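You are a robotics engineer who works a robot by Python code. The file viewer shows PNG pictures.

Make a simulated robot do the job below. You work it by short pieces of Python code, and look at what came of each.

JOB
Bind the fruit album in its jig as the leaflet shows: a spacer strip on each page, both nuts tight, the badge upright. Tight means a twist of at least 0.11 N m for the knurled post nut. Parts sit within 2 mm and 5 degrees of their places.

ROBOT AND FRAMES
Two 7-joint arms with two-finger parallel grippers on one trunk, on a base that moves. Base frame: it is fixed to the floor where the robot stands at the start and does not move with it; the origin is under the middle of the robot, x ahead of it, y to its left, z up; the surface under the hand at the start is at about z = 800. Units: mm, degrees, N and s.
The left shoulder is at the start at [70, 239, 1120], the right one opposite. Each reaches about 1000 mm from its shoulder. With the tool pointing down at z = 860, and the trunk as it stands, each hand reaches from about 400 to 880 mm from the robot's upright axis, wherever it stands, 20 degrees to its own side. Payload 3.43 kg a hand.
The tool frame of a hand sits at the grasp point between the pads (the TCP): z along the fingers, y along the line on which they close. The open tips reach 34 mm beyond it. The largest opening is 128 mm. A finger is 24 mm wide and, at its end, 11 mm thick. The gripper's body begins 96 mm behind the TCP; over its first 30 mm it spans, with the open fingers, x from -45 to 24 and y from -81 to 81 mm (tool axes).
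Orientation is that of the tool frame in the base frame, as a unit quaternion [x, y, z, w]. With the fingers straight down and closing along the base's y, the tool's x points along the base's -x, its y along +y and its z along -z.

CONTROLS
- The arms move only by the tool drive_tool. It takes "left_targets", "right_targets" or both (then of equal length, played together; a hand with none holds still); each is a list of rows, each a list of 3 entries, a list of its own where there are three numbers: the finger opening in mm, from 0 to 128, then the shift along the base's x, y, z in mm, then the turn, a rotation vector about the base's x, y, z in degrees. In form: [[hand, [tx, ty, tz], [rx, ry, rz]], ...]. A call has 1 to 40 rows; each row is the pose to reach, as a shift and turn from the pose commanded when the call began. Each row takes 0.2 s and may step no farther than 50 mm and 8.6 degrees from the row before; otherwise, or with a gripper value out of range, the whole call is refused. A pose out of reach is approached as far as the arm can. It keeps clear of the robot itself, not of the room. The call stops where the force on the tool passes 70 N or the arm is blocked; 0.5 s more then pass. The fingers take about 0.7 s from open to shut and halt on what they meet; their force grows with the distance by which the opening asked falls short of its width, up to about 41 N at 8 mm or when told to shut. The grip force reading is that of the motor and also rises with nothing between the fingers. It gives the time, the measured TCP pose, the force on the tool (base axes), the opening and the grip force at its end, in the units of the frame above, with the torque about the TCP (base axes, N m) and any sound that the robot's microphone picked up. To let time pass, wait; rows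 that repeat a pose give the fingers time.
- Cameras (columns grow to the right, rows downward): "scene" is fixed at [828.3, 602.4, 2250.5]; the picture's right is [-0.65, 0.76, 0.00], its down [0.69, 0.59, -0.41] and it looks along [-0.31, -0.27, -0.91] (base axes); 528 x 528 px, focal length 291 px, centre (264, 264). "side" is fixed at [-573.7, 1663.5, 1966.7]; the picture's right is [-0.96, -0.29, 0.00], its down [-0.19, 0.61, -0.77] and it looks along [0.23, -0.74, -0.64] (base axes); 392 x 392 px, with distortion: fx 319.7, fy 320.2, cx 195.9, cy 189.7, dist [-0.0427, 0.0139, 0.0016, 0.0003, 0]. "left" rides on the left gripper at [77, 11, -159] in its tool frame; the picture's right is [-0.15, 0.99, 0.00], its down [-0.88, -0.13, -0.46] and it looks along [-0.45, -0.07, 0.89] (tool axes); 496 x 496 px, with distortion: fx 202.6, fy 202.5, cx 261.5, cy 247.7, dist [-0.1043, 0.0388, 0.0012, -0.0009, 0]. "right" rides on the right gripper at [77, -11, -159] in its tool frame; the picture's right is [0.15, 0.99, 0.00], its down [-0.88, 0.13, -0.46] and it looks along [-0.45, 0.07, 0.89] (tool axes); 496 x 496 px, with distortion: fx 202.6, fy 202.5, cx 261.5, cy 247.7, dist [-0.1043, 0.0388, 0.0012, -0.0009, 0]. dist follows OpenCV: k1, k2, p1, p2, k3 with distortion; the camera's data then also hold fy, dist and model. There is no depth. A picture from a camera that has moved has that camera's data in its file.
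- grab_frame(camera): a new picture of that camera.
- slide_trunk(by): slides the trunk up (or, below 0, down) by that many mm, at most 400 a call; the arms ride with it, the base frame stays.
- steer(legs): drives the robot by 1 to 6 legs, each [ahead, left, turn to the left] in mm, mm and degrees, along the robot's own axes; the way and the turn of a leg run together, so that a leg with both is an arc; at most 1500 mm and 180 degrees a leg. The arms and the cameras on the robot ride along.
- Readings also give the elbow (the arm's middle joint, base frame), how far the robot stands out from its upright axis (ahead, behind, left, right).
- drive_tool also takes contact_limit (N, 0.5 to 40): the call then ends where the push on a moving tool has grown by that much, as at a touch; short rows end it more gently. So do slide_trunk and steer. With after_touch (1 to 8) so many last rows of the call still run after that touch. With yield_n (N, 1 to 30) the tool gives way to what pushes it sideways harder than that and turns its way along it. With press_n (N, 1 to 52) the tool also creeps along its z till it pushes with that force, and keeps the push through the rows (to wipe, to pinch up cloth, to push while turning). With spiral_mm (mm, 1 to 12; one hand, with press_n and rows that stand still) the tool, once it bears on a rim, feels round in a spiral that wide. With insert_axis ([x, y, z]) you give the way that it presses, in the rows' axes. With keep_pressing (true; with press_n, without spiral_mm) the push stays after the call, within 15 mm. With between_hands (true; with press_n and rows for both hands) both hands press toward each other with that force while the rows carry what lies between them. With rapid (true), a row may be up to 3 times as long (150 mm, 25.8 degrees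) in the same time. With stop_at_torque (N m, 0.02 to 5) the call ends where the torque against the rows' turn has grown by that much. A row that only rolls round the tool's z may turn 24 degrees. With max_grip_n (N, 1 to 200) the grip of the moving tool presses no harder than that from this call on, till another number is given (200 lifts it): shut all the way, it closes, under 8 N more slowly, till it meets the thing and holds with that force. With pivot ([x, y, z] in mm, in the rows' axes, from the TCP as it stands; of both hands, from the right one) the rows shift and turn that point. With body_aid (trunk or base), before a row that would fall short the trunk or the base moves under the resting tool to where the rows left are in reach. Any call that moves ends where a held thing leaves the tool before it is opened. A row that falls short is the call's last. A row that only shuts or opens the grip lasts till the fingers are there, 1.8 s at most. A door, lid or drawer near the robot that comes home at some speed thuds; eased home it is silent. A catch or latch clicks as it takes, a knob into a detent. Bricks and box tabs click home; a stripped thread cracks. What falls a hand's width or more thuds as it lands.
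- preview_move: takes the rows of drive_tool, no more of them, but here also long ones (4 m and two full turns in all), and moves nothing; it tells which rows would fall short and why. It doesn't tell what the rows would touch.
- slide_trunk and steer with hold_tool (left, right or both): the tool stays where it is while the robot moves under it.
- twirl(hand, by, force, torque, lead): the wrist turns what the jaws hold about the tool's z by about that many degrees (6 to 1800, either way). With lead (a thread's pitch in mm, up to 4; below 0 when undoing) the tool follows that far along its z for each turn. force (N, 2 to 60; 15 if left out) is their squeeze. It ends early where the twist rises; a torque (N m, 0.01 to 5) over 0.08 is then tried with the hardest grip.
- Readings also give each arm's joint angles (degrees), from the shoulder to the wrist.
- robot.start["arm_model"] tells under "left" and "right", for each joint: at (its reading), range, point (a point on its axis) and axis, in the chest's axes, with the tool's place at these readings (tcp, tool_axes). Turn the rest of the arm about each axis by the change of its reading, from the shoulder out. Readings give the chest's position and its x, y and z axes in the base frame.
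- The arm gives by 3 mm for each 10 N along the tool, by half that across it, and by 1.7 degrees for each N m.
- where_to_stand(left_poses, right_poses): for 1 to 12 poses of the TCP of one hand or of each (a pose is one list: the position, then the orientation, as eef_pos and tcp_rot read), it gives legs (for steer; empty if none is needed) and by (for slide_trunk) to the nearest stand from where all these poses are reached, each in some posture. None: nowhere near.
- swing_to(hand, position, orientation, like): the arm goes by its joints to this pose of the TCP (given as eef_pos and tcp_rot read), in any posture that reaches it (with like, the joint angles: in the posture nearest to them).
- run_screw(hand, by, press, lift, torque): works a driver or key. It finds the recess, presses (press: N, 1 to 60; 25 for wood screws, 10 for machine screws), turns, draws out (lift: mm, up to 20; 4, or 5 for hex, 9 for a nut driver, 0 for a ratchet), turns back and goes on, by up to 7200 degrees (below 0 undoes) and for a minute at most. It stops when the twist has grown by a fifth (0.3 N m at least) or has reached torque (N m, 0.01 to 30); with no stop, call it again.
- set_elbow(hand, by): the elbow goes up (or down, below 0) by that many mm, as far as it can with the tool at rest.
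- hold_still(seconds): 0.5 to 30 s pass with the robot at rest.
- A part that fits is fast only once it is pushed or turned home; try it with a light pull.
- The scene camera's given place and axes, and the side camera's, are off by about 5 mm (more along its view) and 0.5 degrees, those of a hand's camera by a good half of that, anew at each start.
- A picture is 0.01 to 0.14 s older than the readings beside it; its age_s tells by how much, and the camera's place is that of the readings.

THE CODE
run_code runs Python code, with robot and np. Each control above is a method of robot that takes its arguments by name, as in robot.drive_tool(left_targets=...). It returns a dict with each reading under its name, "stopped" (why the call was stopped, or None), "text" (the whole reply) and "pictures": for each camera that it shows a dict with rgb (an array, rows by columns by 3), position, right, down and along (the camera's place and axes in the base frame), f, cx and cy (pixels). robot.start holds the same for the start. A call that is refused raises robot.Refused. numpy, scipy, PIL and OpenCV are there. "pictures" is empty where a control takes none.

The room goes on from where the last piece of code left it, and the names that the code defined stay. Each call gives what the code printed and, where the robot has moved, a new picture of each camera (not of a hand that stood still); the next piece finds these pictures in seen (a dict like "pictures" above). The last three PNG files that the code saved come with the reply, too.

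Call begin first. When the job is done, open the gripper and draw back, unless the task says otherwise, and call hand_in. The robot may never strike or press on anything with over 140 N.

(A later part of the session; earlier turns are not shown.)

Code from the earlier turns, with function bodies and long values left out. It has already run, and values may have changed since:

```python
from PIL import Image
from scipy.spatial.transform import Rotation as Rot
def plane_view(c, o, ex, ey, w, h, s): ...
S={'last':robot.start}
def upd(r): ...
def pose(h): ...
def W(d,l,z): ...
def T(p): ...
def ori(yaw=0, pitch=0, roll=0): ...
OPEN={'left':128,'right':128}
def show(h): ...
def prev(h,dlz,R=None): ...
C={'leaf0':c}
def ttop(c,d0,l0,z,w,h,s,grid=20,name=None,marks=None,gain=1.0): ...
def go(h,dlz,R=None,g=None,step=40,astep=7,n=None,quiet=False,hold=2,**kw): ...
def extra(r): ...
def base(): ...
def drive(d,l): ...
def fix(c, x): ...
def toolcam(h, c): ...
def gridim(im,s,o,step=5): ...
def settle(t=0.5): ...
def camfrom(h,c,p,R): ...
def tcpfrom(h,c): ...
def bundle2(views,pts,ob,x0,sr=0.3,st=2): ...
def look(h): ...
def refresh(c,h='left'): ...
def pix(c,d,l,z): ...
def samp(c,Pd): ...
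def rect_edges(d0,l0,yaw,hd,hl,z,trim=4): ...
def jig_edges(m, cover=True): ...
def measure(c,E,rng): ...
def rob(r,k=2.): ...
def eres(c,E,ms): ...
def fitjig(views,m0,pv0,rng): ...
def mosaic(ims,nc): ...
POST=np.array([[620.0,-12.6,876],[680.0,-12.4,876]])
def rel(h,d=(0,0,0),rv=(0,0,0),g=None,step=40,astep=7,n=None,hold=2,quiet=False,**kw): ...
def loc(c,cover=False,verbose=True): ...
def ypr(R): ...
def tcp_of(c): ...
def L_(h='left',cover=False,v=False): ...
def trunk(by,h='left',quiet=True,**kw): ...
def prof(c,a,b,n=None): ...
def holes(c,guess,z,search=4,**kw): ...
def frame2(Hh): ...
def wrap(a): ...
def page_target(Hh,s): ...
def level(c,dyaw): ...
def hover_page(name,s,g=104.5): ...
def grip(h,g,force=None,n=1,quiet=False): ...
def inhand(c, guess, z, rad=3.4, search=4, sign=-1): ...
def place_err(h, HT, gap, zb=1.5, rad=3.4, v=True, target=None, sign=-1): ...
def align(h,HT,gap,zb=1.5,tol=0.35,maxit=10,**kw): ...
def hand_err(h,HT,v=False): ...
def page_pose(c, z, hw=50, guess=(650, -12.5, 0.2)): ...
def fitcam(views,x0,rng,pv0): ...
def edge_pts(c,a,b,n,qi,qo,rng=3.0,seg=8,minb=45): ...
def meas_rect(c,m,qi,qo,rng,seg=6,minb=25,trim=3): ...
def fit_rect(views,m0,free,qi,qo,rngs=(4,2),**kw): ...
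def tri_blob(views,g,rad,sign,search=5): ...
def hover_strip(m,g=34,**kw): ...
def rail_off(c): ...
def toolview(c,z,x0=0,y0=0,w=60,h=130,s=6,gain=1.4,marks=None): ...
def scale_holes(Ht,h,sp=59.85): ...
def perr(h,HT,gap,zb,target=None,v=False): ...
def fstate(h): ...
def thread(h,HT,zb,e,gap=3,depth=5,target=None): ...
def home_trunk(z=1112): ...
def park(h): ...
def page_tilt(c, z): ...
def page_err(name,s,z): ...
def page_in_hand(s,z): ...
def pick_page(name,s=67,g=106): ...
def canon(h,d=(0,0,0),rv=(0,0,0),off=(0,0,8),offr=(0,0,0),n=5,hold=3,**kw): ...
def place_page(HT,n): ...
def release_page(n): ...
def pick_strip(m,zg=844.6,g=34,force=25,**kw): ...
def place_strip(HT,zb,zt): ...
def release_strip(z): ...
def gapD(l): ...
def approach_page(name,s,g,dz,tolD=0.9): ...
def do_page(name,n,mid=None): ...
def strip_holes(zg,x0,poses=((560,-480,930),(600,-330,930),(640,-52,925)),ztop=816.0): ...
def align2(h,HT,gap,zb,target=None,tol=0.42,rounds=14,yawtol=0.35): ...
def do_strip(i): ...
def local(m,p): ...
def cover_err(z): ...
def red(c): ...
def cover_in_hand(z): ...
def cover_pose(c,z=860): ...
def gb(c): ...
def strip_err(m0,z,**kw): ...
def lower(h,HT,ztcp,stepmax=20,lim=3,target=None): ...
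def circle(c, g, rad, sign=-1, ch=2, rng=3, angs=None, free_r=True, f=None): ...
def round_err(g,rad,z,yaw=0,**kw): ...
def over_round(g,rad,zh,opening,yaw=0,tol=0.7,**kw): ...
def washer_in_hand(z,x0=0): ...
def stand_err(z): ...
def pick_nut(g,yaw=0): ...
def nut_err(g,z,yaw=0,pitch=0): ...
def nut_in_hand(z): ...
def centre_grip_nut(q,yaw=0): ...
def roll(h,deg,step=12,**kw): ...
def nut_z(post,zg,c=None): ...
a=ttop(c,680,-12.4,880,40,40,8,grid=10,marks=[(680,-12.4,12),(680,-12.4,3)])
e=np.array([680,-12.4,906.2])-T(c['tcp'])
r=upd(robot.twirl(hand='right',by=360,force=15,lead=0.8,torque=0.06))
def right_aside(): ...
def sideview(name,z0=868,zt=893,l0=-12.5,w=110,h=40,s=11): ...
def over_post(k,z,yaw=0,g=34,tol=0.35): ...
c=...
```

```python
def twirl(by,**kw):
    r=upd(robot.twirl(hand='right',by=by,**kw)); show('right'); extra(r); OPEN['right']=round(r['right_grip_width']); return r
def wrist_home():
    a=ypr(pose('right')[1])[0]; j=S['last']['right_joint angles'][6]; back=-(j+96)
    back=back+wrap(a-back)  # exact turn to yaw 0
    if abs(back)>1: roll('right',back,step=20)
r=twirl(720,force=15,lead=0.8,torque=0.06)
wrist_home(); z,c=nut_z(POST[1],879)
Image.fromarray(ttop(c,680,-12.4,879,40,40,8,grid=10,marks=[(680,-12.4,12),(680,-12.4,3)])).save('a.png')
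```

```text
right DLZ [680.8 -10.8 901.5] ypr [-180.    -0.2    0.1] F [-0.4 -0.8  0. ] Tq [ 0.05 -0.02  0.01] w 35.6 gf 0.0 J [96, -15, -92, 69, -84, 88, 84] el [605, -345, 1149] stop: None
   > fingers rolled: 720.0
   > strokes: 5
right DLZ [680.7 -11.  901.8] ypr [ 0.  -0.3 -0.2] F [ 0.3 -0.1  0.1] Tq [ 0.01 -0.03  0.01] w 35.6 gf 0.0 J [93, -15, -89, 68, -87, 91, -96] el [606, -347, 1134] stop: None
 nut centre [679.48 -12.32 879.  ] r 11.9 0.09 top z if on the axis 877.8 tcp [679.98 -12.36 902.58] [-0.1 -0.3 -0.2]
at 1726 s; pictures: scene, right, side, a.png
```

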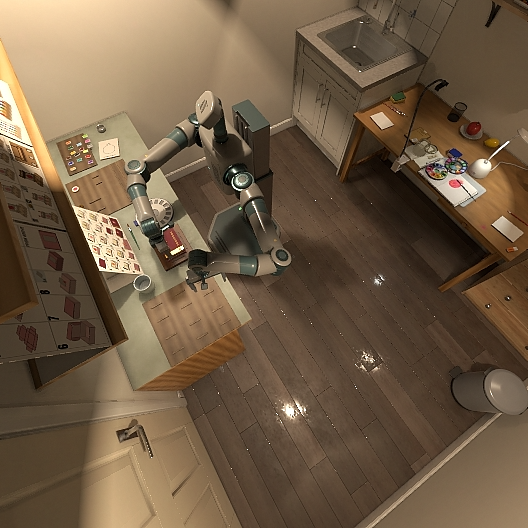

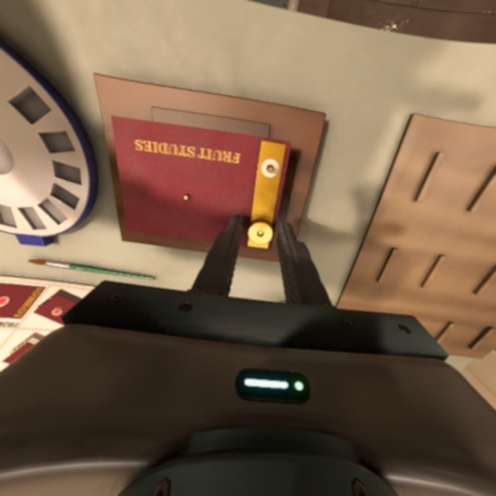

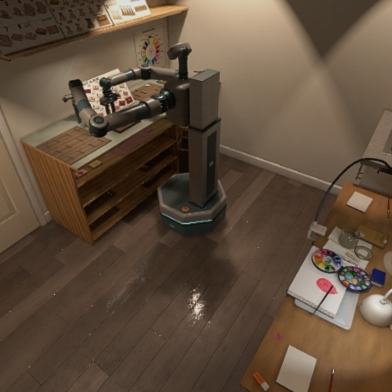

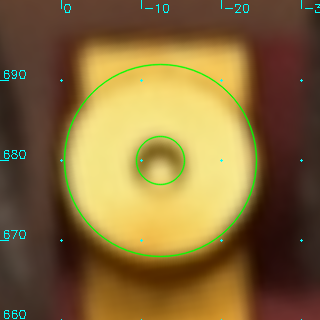

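```python
rel('right',(0,0,1),n=3,quiet=True)
r=twirl(900,force=15,lead=0.5,torque=0.17); print(r['text'][-400:])
wrist_home(); z,c=nut_z(POST[1],877)
Image.fromarray(ttop(c,680,-12.4,877,40,40,8,grid=10,marks=[(680,-12.4,12),(680,-12.4,3)])).save('a.png')
```

```text
right DLZ [681.4 -11.8 902.1] ypr [-137.5    0.8   -0.3] F [-0.3 -0.2  0.6] Tq [-0.04 -0.03 -0.03] w 35.7 gf 0.2 J [96, -15, -92, 68, -83, 88, 40] el [607, -344, 1147] stop: the twist at the wrist rose to the torque asked for
   > fingers rolled: 187.0
   > strokes: 3
8.5, 40.4]
right_elbow: [475.7, -511.1, 1146.6]
trunk travel left (down, up): [-591.0, 349.0]
robot x, y, heading: [54.8, -276.5, -17.6]
stands out: [621.0, 299.0, 737.0, 310.0]
chest position: [56.9, -276.3, 1110.6]
chest axes: [[0.9539, -0.3002, -0.0035], [0.3002, 0.9539, -0.003], [0.0043, 0.0018, 1.0]]
fingers rolled: 187.0
strokes: 3
stopped: the twist at the wrist rose to the torque asked for
right DLZ [681.5 -11.9 902.6] ypr [ 0.   0.4 -0.5] F [-0.5  0.8 -0.9] Tq [-0.    0.01 -0.03] w 35.7 gf 0.0 J [94, -15, -90, 68, -87, 91, -96] el [606, -346, 1138] stop: None
 nut centre [679.78 -12.35 877.  ] r 11.99 0.02 top z if on the axis 876.5 tcp [680.79 -12.21 903.4 ] [-0.1  0.4 -0.6]
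at 1745 s; pictures: scene, side, a.png
```

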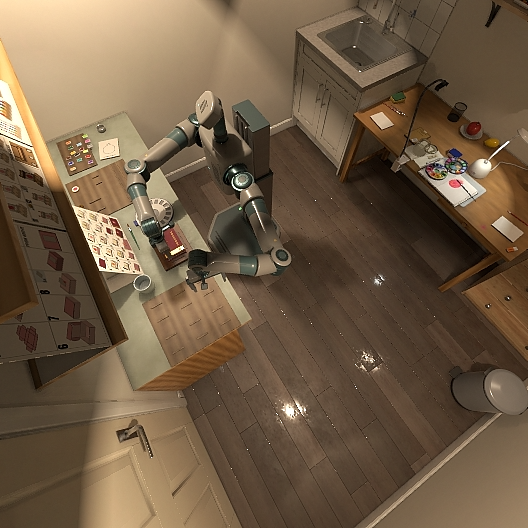

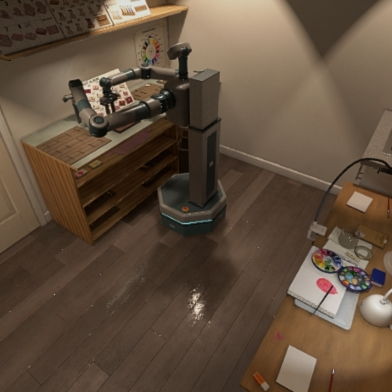

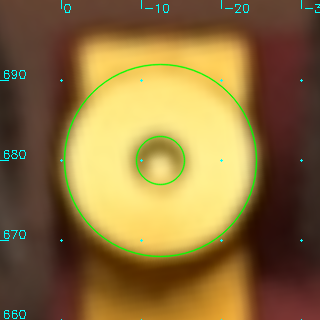

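```python
def drive(d,l,hd=0):
    b=base(); dh=hd-b[2]
    legs=[]
    if abs(dh)>3 and abs(hd)<abs(b[2]):
        r=upd(robot.steer(legs=[[0,0,float(dh)]])); b=base(); dh=hd-b[2]
    v=Rot.from_euler('z',-b[2],degrees=True).apply([d-b[0],l-b[1],0])
    legs=[[float(v[0]),float(v[1]),float(dh)]] if abs(dh)<=3 else [[float(v[0]),float(v[1]),0],[0,0,float(dh)]]
    r=upd(robot.steer(legs=legs)); print('base',base().round(1),r['stopped']); extra(r)
trunk(40,'right'); go('right',(660,-60,985),ori(0),quiet=True); go('right',(620,-560,985),ori(0),quiet=True); home_trunk()
drive(130,-420,20); show('right'); show('left')
prev('right',(996,-606,844),ori(0)); prev('right',(984,-754,844),ori(0))
```

```text
base [ 127.6 -421.6   19.2] None
right DLZ [ 690.7 -549.6  948.1] ypr [19.9 -0.1 -0.2] F [ 0.1 -0.6  0.5] Tq [-0.05 -0.02  0.  ] w 35.7 gf 0.1 J [96, 60, -84, 124, -82, 98, -116] el [620, -874, 1136] stop: None
left DLZ [ 365.7  244.9 1010.9] ypr [-80.4   0.   -0.2] F [-0.4  0.8  0.4] Tq [-0.02  0.02  0.  ] w 127.9 gf 0.0 J [85, 83, -62, 109, -83, 112, 107] el [49, 255, 1118] stop: None
every row is in reach
every row is in reach
at 1755 s; pictures: scene, right, left, side
```

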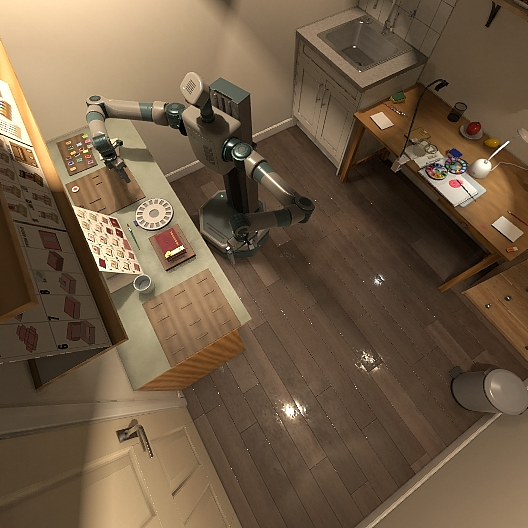

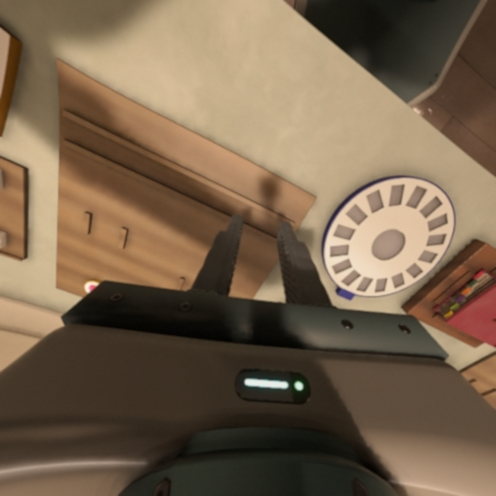

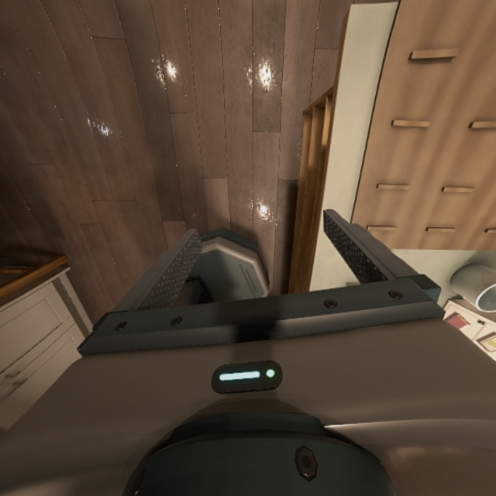

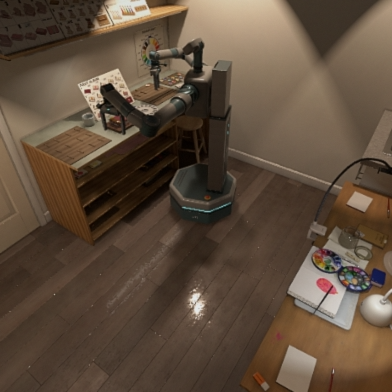

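```python
def pick_nut(g,yaw=0):
    go('right',(g[0],g[1],915),ori(yaw),g=36,quiet=True)
    go('right',(g[0],g[1],866),ori(yaw),step=20,quiet=True); rel('right',(0,0,-2),n=4,quiet=True)
    e,dy,c,q=nut_err(g,856,yaw); rel('right',e,level(c,dy),n=4,quiet=True)
    e,dy,c,q=nut_err(q,856,yaw); assert np.hypot(*e[:2])<2.5
    rel('right',e*0.5,level(c,dy)*0.5,n=4,quiet=True)
    r=trunk(-11.5,'right',contact_limit=2.5)
    return centre_grip_nut(q,yaw)
zn,t,c=pick_nut((996,-606)); show('right')
Image.fromarray(toolview(c,zn,w=50,h=50,s=8,marks=[(0,0,12),(0,0,3)])).save('a.png')
```

```text
err [-0.33 -2.58 -9.1 ] at [ 994.6 -607.6  818.1] 12.7 0.19 ypr [ 0.13 -0.07  0.41]
 err [-0.34 -0.28  0.5 ] at [ 995.  -608.   818.1] 12.7 0.19 ypr [ 0.19 -0.28 -0.07]
 err [-0.05  0.66 -1.55] at [ 995.7 -607.1  818.1] 12.6 0.17 ypr [-0.39  0.28 -0.09]
 err [-0.77 -0.29 -0.08] at [ 995.3 -607.9  818.1] 12.6 0.17 ypr [-0.4   0.19 -0.11]
 err [ 0.95  1.29 -0.78] at [ 994.8 -607.9  818.1] 12.7 0.16 ypr [-0.35  0.18 -0.07]
 err [0.3  0.01 0.21] at [ 994.9 -608.   818.1] 12.7 0.14 ypr [-0.47  0.22 -0.1 ]
  outer [-0.82 -0.27 26.09] 12.49 0.16 F [-0.4  0.2 -0.2] Tq [ 0.   -0.04 -0.01] w 23.6 19.0
  outer [-0.64 -0.2  26.09] 12.71 0.23 F [ 0.1 -0.  -1. ] Tq [-0.   -0.02  0.01] w 23.6 19.6
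right DLZ [ 994.3 -607.   856. ] ypr [-0.4  0.  -0.2] F [-0.1 -0.3  0. ] Tq [-0.   -0.02  0.01] w 23.6 gf 19.6 J [88, 41, -88, 52, -92, 90, -149] el [685, -751, 1098] stop: None
at 1775 s; pictures: scene, right, side, a.png
```

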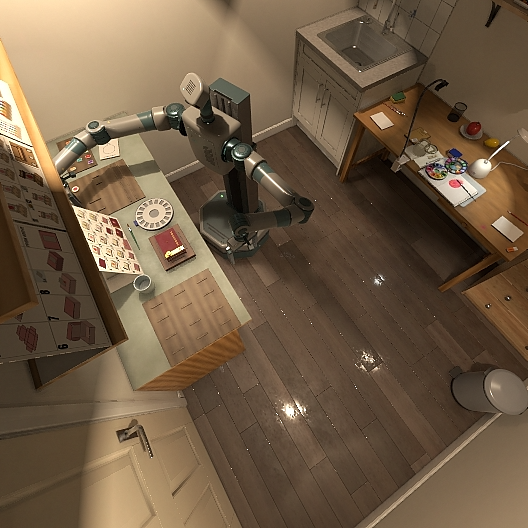

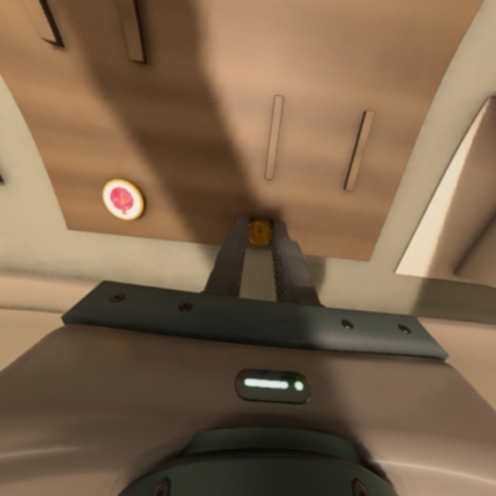

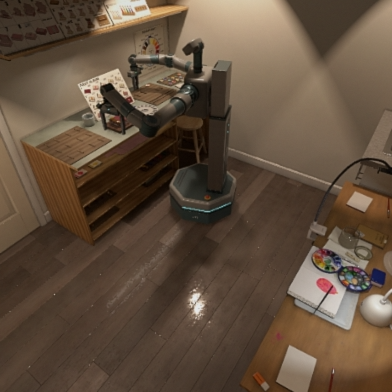

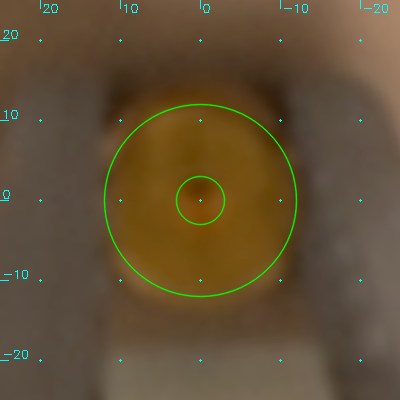

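```python
rel('right',(0,0,70),step=10,quiet=True)
r=go('right',(700,-600,945),ori(0),step=20,quiet=True); drive(130,-250,0); show('right')
go('right',(650,-50,940),ori(0),step=20,quiet=True); t1,c=nut_in_hand(zn); a=toolview(c,zn,w=40,h=40,s=8,marks=[(0,0,12),(0,0,3)])
go('right',(620,-12.6,930),ori(0),step=15,quiet=True); t2,c=nut_in_hand(zn); b=toolview(c,zn,w=40,h=40,s=8,marks=[(0,0,12),(0,0,3)])
Image.fromarray(np.hstack([a,b])).save('a.png')
```

```text
base [ 130.5 -246.9   -0.1] None
right DLZ [ 610.6 -612.9  946.3] ypr [-19.3   0.3   0.3] F [ 0.1 -0.7 -0.1] Tq [ 0.02 -0.04  0.01] w 23.6 gf 19.7 J [97, 67, -85, 123, -82, 97, -104] el [397, -875, 1134] stop: None
  outer [-1.21  0.12 26.09] 11.95 0.06 F [-0.2 -0.1 -0.4] Tq [ 0.01 -0.01 -0.01] w 23.6 19.6
  outer [-1.21  0.24 26.09] 11.89 0.05 F [ 0.   0.4 -0.2] Tq [-0.03  0.    0.03] w 23.6 19.6
at 1794 s; pictures: scene, right, left, side, a.png
```

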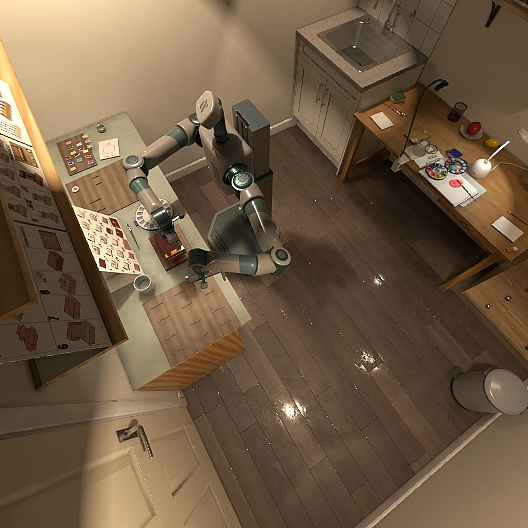

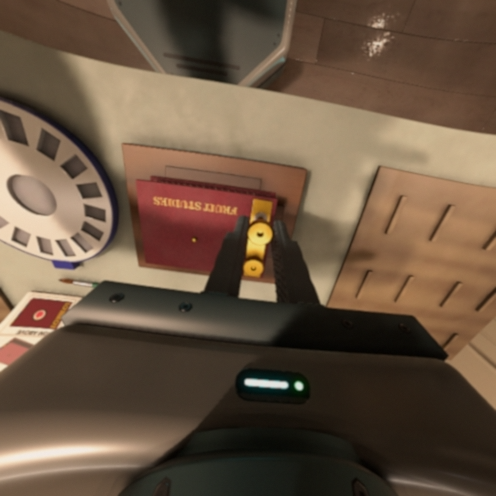

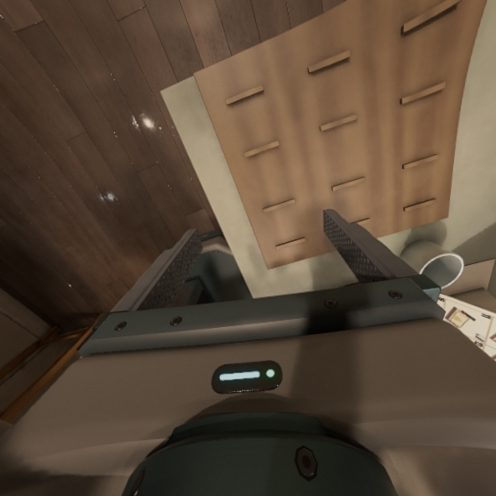

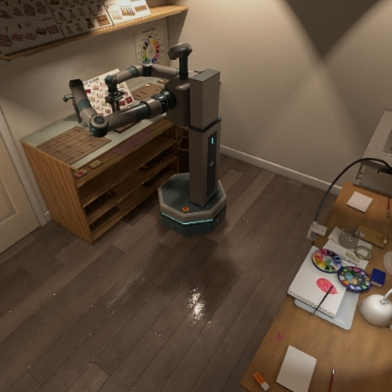

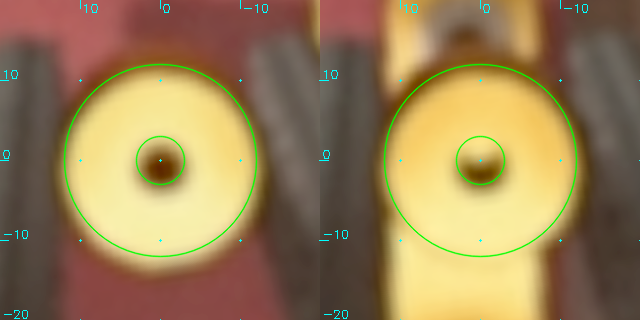

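```python
HT=np.array([[-0.7,0.1,zn]]); tg=(POST[0],0)
e,dy,c,ok=align2('right',HT,2.5,10,target=tg,yawtol=1,tol=0.42)
if ok:
    r=trunk(e[2]-2.5-8,'right',contact_limit=2.5); e,dy,c,mid=perr('right',HT,0,10,tg); print(e.round(2),T(c['tcp']).round(2),fstate('right'))
    if e[2]>4.5:
        r=trunk(-1,'right'); e,dy,c,mid=perr('right',HT,0,10,tg); print(e.round(2),T(c['tcp']).round(2),fstate('right'))
        r=roll('right',200,press_n=3,stop_at_torque=0.1,pivot=list(map(float,c['R'].apply([-0.7,0.1,0]))))
        settle(); print(fstate('right'))
        grip('right',34,n=3,quiet=True); wrist_home(); z,c=nut_z(POST[0],880)
Image.fromarray(ttop(c,620,-12.6,880,40,40,8,grid=10,marks=[(620,-12.6,12),(620,-12.6,3)])).save('a.png')
```

```text
loc [-0.02 -0.01  0.    0.13  0.2  -0.09] 0:-0.04(22) 2:0.01(12) 3:-0.03(21) tcp [620.52 -12.5  930.56] [-0.2   0.36 -0.1 ]
  arm [ 1.45 -0.64 -2.52] -0.26
  tries [[1.42, -0.75], [-0.12, -0.59], [-0.43, 0.33], [0.13, -0.32]] dyaw 0.04 ypr [-0.04 -0.07 -0.21]
right DLZ [619.2 -12.3 905.7] ypr [-0.1 -0.1 -0.1] F [-1.7 -1.4  0.2] Tq [0.01 0.04 0.01] w 23.6 gf 19.0 J [95, -15, -89, 79, -85, 91, -86] el [609, -352, 1135] stop: the force on the tool changed by as much as was asked; the commanded pose is now the measured one
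[-0.36  0.12  5.53] [619.72 -12.73 906.56] F [-1.5 -0.4 -0.1] Tq [-0.    0.01  0.  ] w 23.6
[-0.6   0.08  5.64] [619.95 -12.69 906.45] F [-1.7 -0.7  2.6] Tq [-0.01  0.02 -0.03] w 23.6
right DLZ [621.3 -13.7 904.9] ypr [159.9  -0.2  -0.1] F [ 1.3 -2.5  4.2] Tq [ 0.02 -0.02  0.03] w 22.7 gf 20.1 J [102, -15, -97, 79, -77, 83, 113] el [601, -354, 1179] stop: None
F [ 0.7 -2.9  4. ] Tq [-0.03 -0.05  0.01] w 22.7
right DLZ [620.2 -11.1 905.1] ypr [ 0.1 -0.1 -0.4] F [-0.6 -1.2  0. ] Tq [-0.    0.01 -0.01] w 34.5 gf 0.1 J [95, -15, -89, 79, -85, 91, -86] el [604, -352, 1137] stop: None
 nut centre [620.23 -12.85 880.  ] r 12.09 0.08 top z if on the axis 880.47 tcp [620.89 -12.66 904.79] [ 0.1  0.  -0.3]
at 1825 s; pictures: scene, right, left, side, a.png
```

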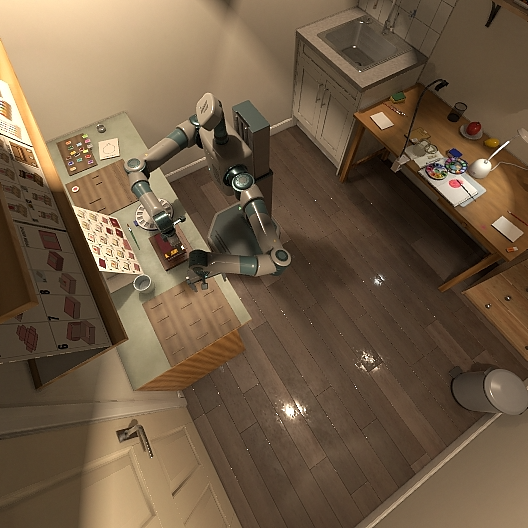

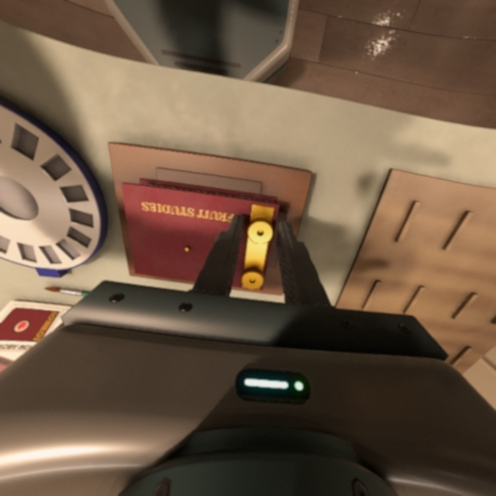

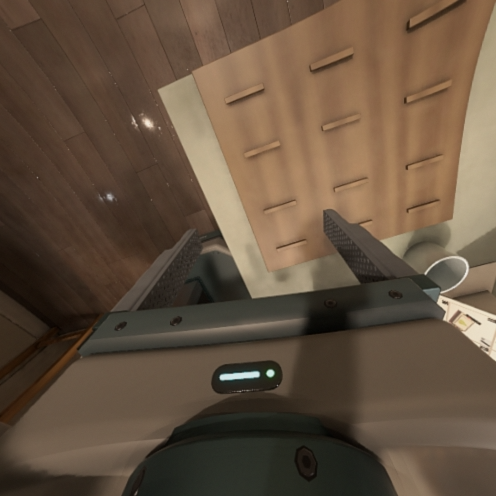

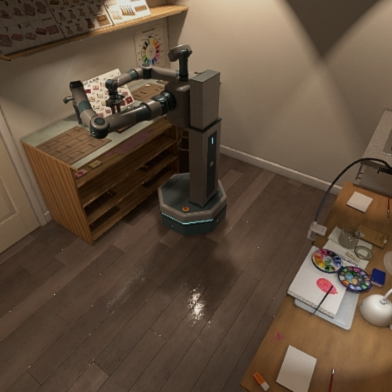

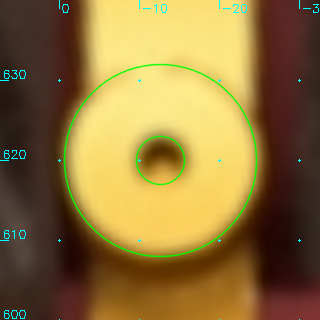

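```python
def centre_on(k,z,tol=0.35):
    tg=(POST[k],0); H0_=np.array([[0,0,0.]])
    for i in range(10):
        e,dy,c,mid=perr('right',H0_,z-876,0,tg)
        if np.hypot(*e[:2])<tol+0.04*i and abs(e[2])<0.7: break
        rel('right',e*0.5,level(c,0)*(0.6 if np.abs(ypr(c['R'])[1:]).max()>0.25 else 0),n=4,quiet=True,contact_limit=3)
    print('centred: e',e.round(2),'tries',i,ypr(c['R']).round(2)); return c
c=centre_on(0,905.5)
r=twirl(900,force=15,lead=0.8,torque=0.17)
wrist_home(); z,c=nut_z(POST[0],878)
if r['stopped'] is None:
    c=centre_on(0,903.5)
    r=twirl(720,force=15,lead=0.8,torque=0.17)
    wrist_home(); z,c=nut_z(POST[0],877)
Image.fromarray(ttop(c,620,-12.6,877,40,40,8,grid=10,marks=[(620,-12.6,12),(620,-12.6,3)])).save('a.png')
```

```text
centred: e [-0.28 -0.33  0.17] tries 2 [ 0.04 -0.12  0.22]
right DLZ [622.3 -10.6 902.6] ypr [-179.7    0.8   -0.2] F [-0.5 -0.8  0.1] Tq [-0.03 -0.03  0.02] w 38.0 gf 0.1 J [100, -14, -95, 79, -78, 84, 92] el [602, -352, 1169] stop: None
   > fingers rolled: 900.0
   > strokes: 6
right DLZ [620.6 -12.3 901.3] ypr [ 0.3  0.4 -0.4] F [-0.2 -0.1 -0.1] Tq [0.01 0.   0.03] w 38.0 gf 0.1 J [95, -15, -89, 79, -86, 91, -86] el [608, -351, 1135] stop: None
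 nut centre [619.92 -12.28 878.  ] r 12.06 0.06 top z if on the axis 877.92 tcp [621.08 -12.77 902.14] [ 0.2  0.5 -0.4]
centred: e [ 0.15  0.43 -0.5 ] tries 3 [ 0.25  0.02 -0.23]
right DLZ [620.8 -13.9 902.4] ypr [-148.7    0.6   -0.1] F [-0.7 -1.2  1.1] Tq [ 0.03 -0.01 -0.01] w 37.9 gf 0.1 J [99, -14, -94, 79, -80, 86, 62] el [604, -355, 1159] stop: the twist at the wrist rose to the torque asked for
   > fingers rolled: 376.0
   > strokes: 4
right DLZ [620.6 -13.5 902.1] ypr [-0.1  0.2 -0.3] F [-0.4 -0.8 -0.8] Tq [ 0.01 -0.04  0.  ] w 37.9 gf 0.1 J [95, -14, -89, 80, -86, 91, -86] el [605, -352, 1137] stop: None
 nut centre [620.58 -13.07 877.  ] r 12.08 0.06 top z if on the axis 878.18 tcp [620.68 -13.6  902.17] [-0.1  0.2 -0.3]
at 1917 s; pictures: scene, right, side, a.png
```

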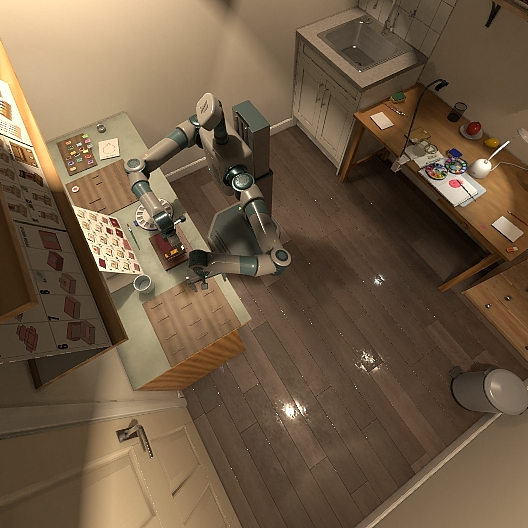

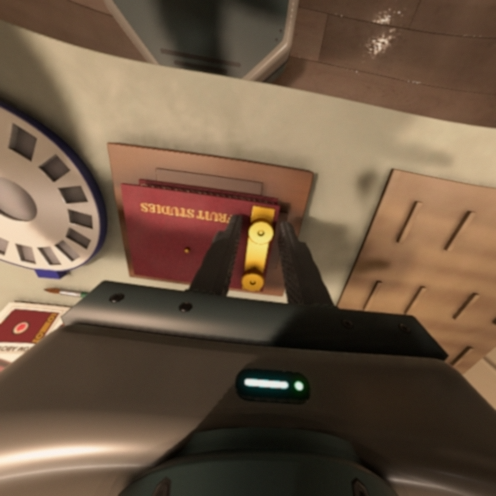

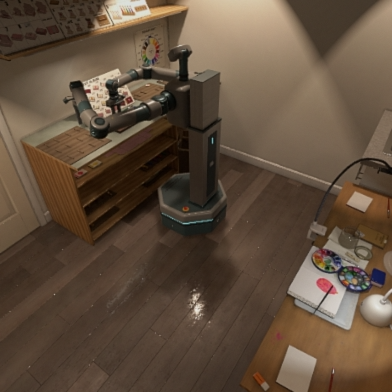

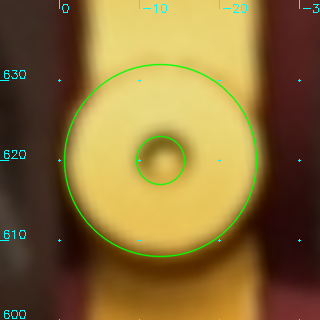

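```python
def tz(n=5):
    v=[settle()['right_torque'][2] for _ in range(n)]; return float(np.mean(v))
def check_nut(k):
    grip('right',10,25,n=4,quiet=True); t0=tz(); y0=ypr(pose('right')[1])[0]
    print('gripped: Tz',round(t0,3),fstate('right'))
    rows=[[10.,[0,0,0],[0,0,-0.25*i]] for i in range(1,33)]
    r=upd(robot.drive_tool(right_targets=rows,stop_at_torque=0.14)); print(r['stopped'],r['right_torque']); extra(r)
    t1=tz(); y1=ypr(pose('right')[1])[0]; print('turned',round(y0-y1,2),'Tz',round(t1,3),fstate('right'))
    return t0,t1
c=centre_on(0,903.3)
check_nut(0)
```

```text
centred: e [-0.06  0.21  0.13] tries 1 [-0.02  0.3  -0.31]
gripped: Tz -0.004 F [ 0.8 -1.3  0.6] Tq [-0.03  0.01  0.04] w 23.5
None [0.01, 0.01, -0.07]
turned 7.82 Tz -0.108 F [-1.7  0.5 -0. ] Tq [-0.01  0.02 -0.13] w 22.7
at 1933 s; pictures: scene, right, side
```

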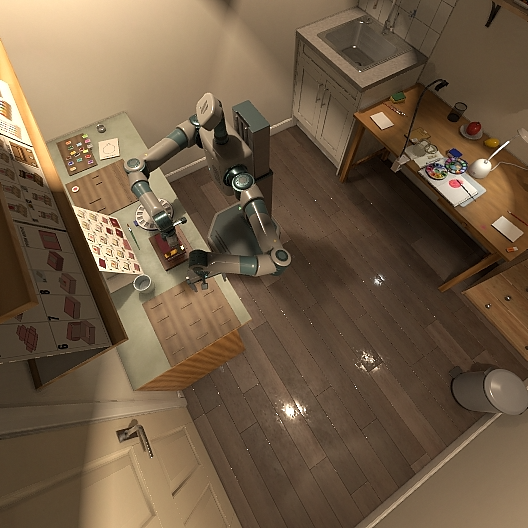

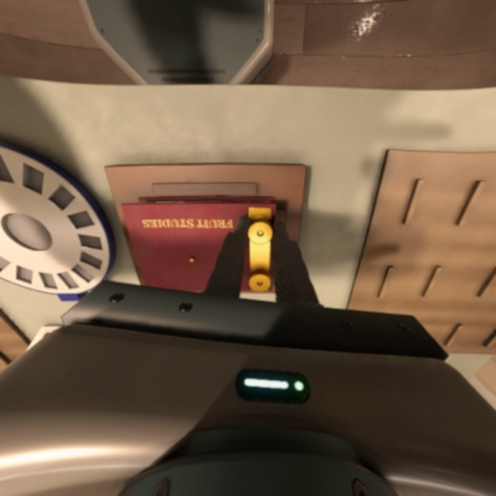

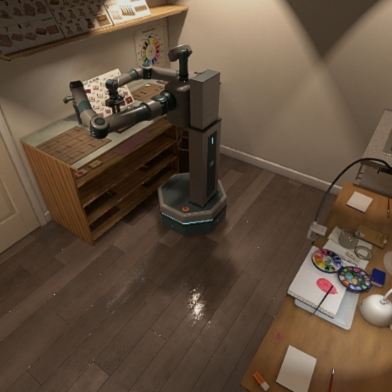

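```python
import inspect
print('now',tz(),fstate('right'),ypr(pose('right')[1]))
grip('right',0,200,n=4,quiet=True); print('hard grip',tz(),fstate('right'),S['last']['right_grip_force'] if 'right_grip_force' in S['last'] else list(S['last'].keys()))
for k in range(6):
    rows=[[0.,[0,0,0],[0,0,-0.25*i]] for i in range(1,9)]
    r=upd(robot.drive_tool(right_targets=rows,stop_at_torque=0.08)); extra(r)
    t=tz(); print(k,r['stopped'],'yaw',ypr(pose('right')[1]).round(2),'Tz',round(t,3),fstate('right'))
    if abs(t)>0.15: break
```

```text
now -0.12 F [-1.4  0.3  0.6] Tq [-0.01  0.03 -0.11] w 22.7 [-7.93057547 -0.0504693   0.22367138]
hard grip -0.096 F [-1.8 -0.3  0.4] Tq [ 0.01  0.1  -0.1 ] w 22.3 ['stopped', 'text', 'time_s', 'left_eef_pos', 'left_tcp_rot', 'left_force', 'left_mean force', 'left_torque', 'left_grip_width', 'left_gripper_force', 'left_joint angles', 'left_elbow', 'right_eef_pos', 'right_tcp_rot', 'right_force', 'right_mean force', 'right_torque', 'right_grip_width', 'right_gripper_force', 'right_joint angles', 'right_elbow', 'trunk travel left (down, up)', 'robot x, y, heading', 'stands out', 'chest position', 'chest axes', 'pictures']
0 None yaw [-9.93 -0.22 -0.05] Tz 0.014 F [ 1.2 -1.3  0.2] Tq [ 0.01 -0.06  0.02] w 22.3
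   > stopped in row 4 (right hand): the torque grew by the amount asked; the commanded pose is now the measured one
1 stopped in row 4 (right hand): the torque grew by the amount asked; the commanded pose is now the measured one yaw [-10.27  -0.19  -0.17] Tz -0.02 F [-1.2  0.   0. ] Tq [ 0.01  0.   -0.02] w 22.3
   > stopped in row 4 (right hand): the torque grew by the amount asked; the commanded pose is now the measured one
2 stopped in row 4 (right hand): the torque grew by the amount asked; the commanded pose is now the measured one yaw [-10.52  -0.31  -0.19] Tz -0.032 F [-2.  -0.7 -0.2] Tq [ 0.01 -0.01 -0.02] w 22.3
   > stopped in row 4 (right hand): the torque grew by the amount asked; the commanded pose is now the measured one
3 stopped in row 4 (right hand): the torque grew by the amount asked; the commanded pose is now the measured one yaw [-10.99  -0.31  -0.2 ] Tz -0.004 F [-2.4 -1.   0.1] Tq [ 0.01  0.04 -0.04] w 22.3
   > stopped in row 4 (right hand): the torque grew by the amount asked; the commanded pose is now the measured one
4 stopped in row 4 (right hand): the torque grew by the amount asked; the commanded pose is now the measured one yaw [-10.99  -0.31  -0.2 ] Tz 0.008 F [-2.5 -1.   0. ] Tq [-0.   -0.03  0.03] w 22.3
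   > stopped in row 4 (right hand): the torque grew by the amount asked; the commanded pose is now the measured one
5 stopped in row 4 (right hand): the torque grew by the amount asked; the commanded pose is now the measured one yaw [-11.1   -0.42  -0.22] Tz 0.02 F [-0.2  1.7  0.3] Tq [0.08 0.02 0.04] w 22.3
at 1963 s; pictures: scene, right, side
```

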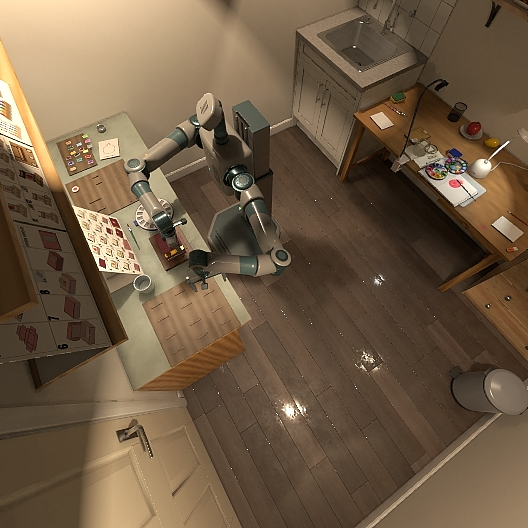

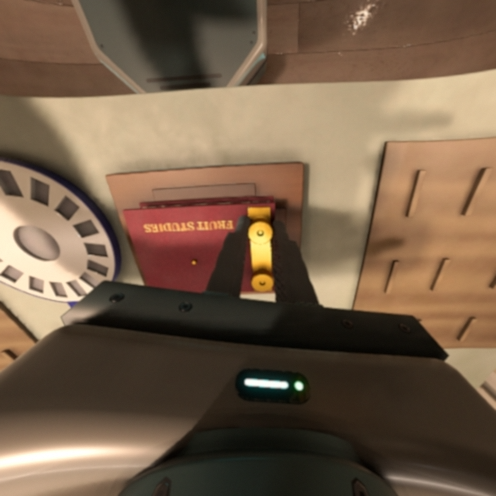

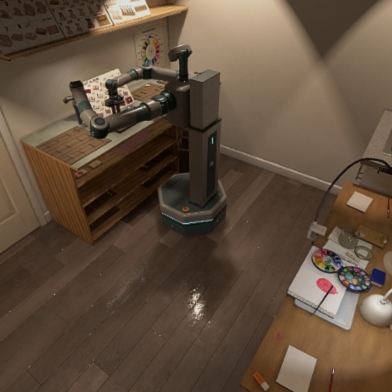

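```python
def twist_steps(n=8,step=0.3,lim=0.16):
    out=[]
    for k in range(n):
        r=upd(robot.drive_tool(right_targets=[[0.,[0,0,0],[0,0,-step/2]],[0.,[0,0,0],[0,0,-step]]])); extra(r)
        t1=r['right_torque'][2]
        v=[settle()['right_torque'][2] for _ in range(4)]
        print(k,r['stopped'],'yaw',ypr(pose('right')[1]).round(2),'Tz at end',t1,'then',v,'mean',round(np.mean(v),3),fstate('right'),S['last']['right_gripper_force'])
        if -np.mean(v)>lim: break
print(tz(),fstate('right'))
twist_steps()
```

```text
0.018 F [-0.2  1.1  0.2] Tq [0.04 0.01 0.02] w 22.3
0 None yaw [-11.21  -0.28  -0.31] Tz at end 0.0 then [-0.03, 0.03, 0.02, -0.03] mean -0.002 F [ 0.7 -2.5 -0. ] Tq [-0.02 -0.02 -0.03] w 22.3 39.7
1 None yaw [-11.21  -0.28  -0.31] Tz at end 0.15 then [0.15, 0.2, 0.17, 0.18] mean 0.175 F [3.  0.4 0.3] Tq [ 0.   -0.04  0.18] w 22.3 39.2
2 None yaw [-11.46  -0.3   -0.2 ] Tz at end 0.21 then [0.2, 0.19, 0.18, 0.14] mean 0.178 F [0.3 2.7 0.3] Tq [ 0.07 -0.01  0.14] w 22.3 39.6
3 None yaw [-11.8   -0.41  -0.23] Tz at end 0.21 then [0.17, 0.23, 0.23, 0.22] mean 0.212 F [0.2 1.8 0.5] Tq [0.05 0.01 0.22] w 22.3 39.6
4 None yaw [-12.3   -0.44  -0.12] Tz at end 0.28 then [0.29, 0.27, 0.23, 0.22] mean 0.252 F [-1.3 -0.8 -0.1] Tq [-0.    0.04  0.22] w 22.3 39.0
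5 None yaw [-12.41  -0.3   -0.2 ] Tz at end 0.29 then [0.31, 0.29, 0.26, 0.27] mean 0.282 F [ 1.3 -2.4 -0. ] Tq [0.   0.03 0.27] w 22.3 39.0
6 None yaw [-12.88  -0.41  -0.23] Tz at end 0.32 then [0.32, 0.33, 0.33, 0.29] mean 0.318 F [ 2.3 -0.2 -0.4] Tq [ 0.02 -0.07  0.29] w 22.3 39.4
7 None yaw [-12.88  -0.41  -0.23] Tz at end 0.31 then [0.3, 0.28, 0.36, 0.3] mean 0.31 F [2.1 0.5 0. ] Tq [-0.02 -0.04  0.3 ] w 22.3 39.4
at 1988 s; pictures: scene, side
```

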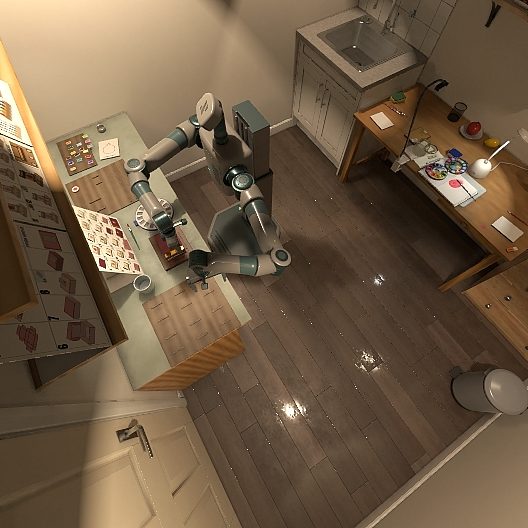

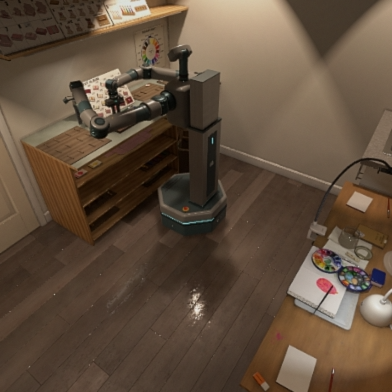

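```python
print(S['last']['text'][:600])
r=upd(robot.drive_tool(right_targets=[[0.,[0,0,0],[0,0,0.3]],[0.,[0,0,0],[0,0,0.6]]])); print(tz(3))
grip('right',34,n=3); 
trunk(35,'right',quiet=False)
c=over_post(1,903.3)
print(fstate('right'),T(pose('right')[0]))
```

```text
time_s: 1987.8
left_eef_pos: [639.7, 109.3, 1000.9]
left_tcp_rot: [0.855, 0.519, -0.001, -0.001]
left_force: [0.2, 0.9, -0.3]
left_mean force: [-0.07, -0.09, -0.56]
left_torque: [0.0, -0.01, 0.0]
left_grip_width: 127.9
left_gripper_force: 0.1
left_joint angles: [86.5, 82.9, -63.0, 109.4, -82.4, 112.2, 107.8]
left_elbow: [393.4, 302.7, 1107.8]
right_eef_pos: [589.4, -198.4, 902.9]
right_tcp_rot: [0.262, 0.965, -0.001, -0.004]
right_force: [2.0, -0.9, 1.0]
right_mean force: [2.16, -0.15, 0.01]
right_torque: [-0.03, -0.03, 0.3]
right_grip_width: 22.3
right_gripper_force: 39.4
right_joint angles: 
0.03333333333333333
right DLZ [620.9 -11.3 902.6] ypr [-12.9  -0.4  -0.3] F [ 0.2 -0.7  0.8] Tq [0.03 0.01 0.  ] w 34.1 gf 0.0 J [95, -15, -89, 79, -85, 90, -74] el [607, -354, 1135] stop: None
right DLZ [621.5 -11.4 936.3] ypr [-12.9  -0.5  -0.4] F [ 0.6 -0.8 -0.3] Tq [-0.05  0.03  0.04] w 34.1 gf 0.1 J [95, -15, -89, 79, -85, 90, -74] el [608, -352, 1170] stop: None
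over post: e [-0.15  0.08 -0.08] tries 6 [-0.15  0.18  0.02]
F [-0.2  0.1  0.1] Tq [-0.05  0.    0.01] w 34.1 [680.60165503 -12.30882514 903.7       ]
at 2011 s; pictures: scene, right, left, side
```

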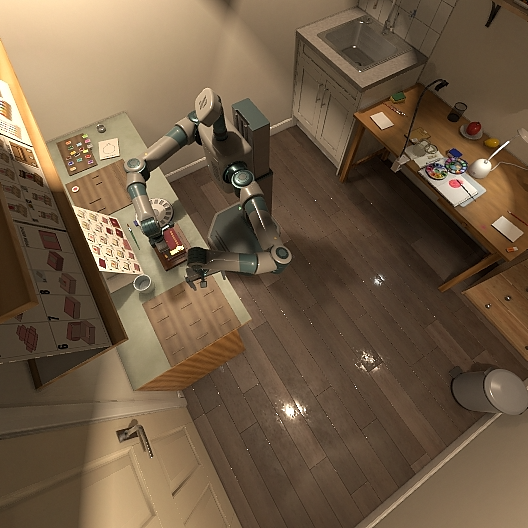

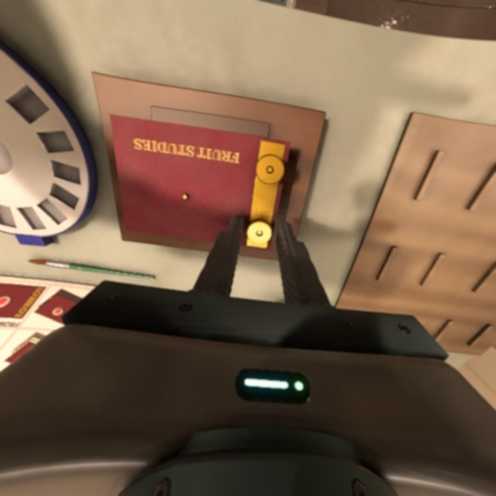

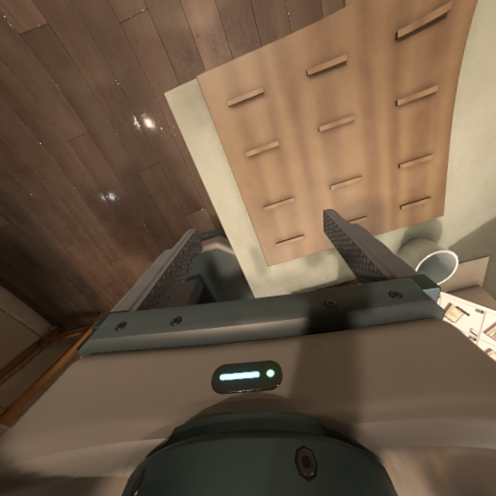

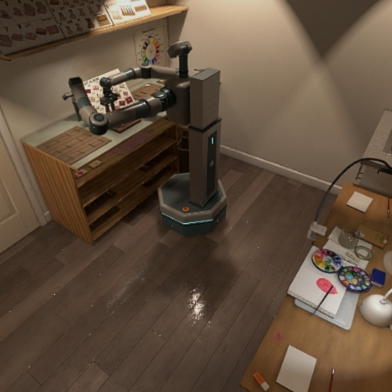

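```python
def twist_steps(n=8,step=0.3,lim=0.17):
    for k in range(n):
        r=upd(robot.drive_tool(right_targets=[[0.,[0,0,0],[0,0,-step/2]],[0.,[0,0,0],[0,0,-step]]])); extra(r)
        v=[settle()['right_torque'][2] for _ in range(3)]
        print(k,r['stopped'],'yaw',ypr(pose('right')[1]).round(2),'Tz',v,'mean',round(np.mean(v),3),fstate('right'),S['last']['right_gripper_force'])
        if np.mean(v)>lim: return True
    return False
grip('right',10,20,n=4,quiet=True); print(round(tz(3),3),fstate('right'))
grip('right',0,200,n=4,quiet=True); print(round(tz(3),3),fstate('right'))
ok=twist_steps(8,0.35)
print(ok)
```

```text
0.05 F [ 0.2 -0.2  0.2] Tq [ 0.05 -0.03  0.06] w 22.4
-0.007 F [-0.4  0.4  0.1] Tq [ 0.07 -0.02 -0.01] w 22.2
0 None yaw [-0.45  0.04 -0.23] Tz [0.13, 0.18, 0.15] mean 0.153 F [-0.3 -2.5 -1.6] Tq [ 0.   -0.08  0.15] w 22.2 40.2
1 None yaw [-0.45  0.04 -0.23] Tz [0.14, 0.16, 0.15] mean 0.15 F [ 0.4 -2.3 -1.7] Tq [ 0.01 -0.06  0.15] w 22.2 40.1
2 None yaw [-0.92 -0.08 -0.24] Tz [0.12, 0.16, 0.1] mean 0.127 F [-2.6 -1.1 -0.1] Tq [0.06 0.09 0.1 ] w 22.2 39.3
3 None yaw [-0.92 -0.19 -0.26] Tz [0.26, 0.21, 0.23] mean 0.233 F [ 2.2  0.4 -0.1] Tq [ 0.02 -0.11  0.23] w 22.2 39.3
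True
at 2026 s; pictures: scene, right, side
```

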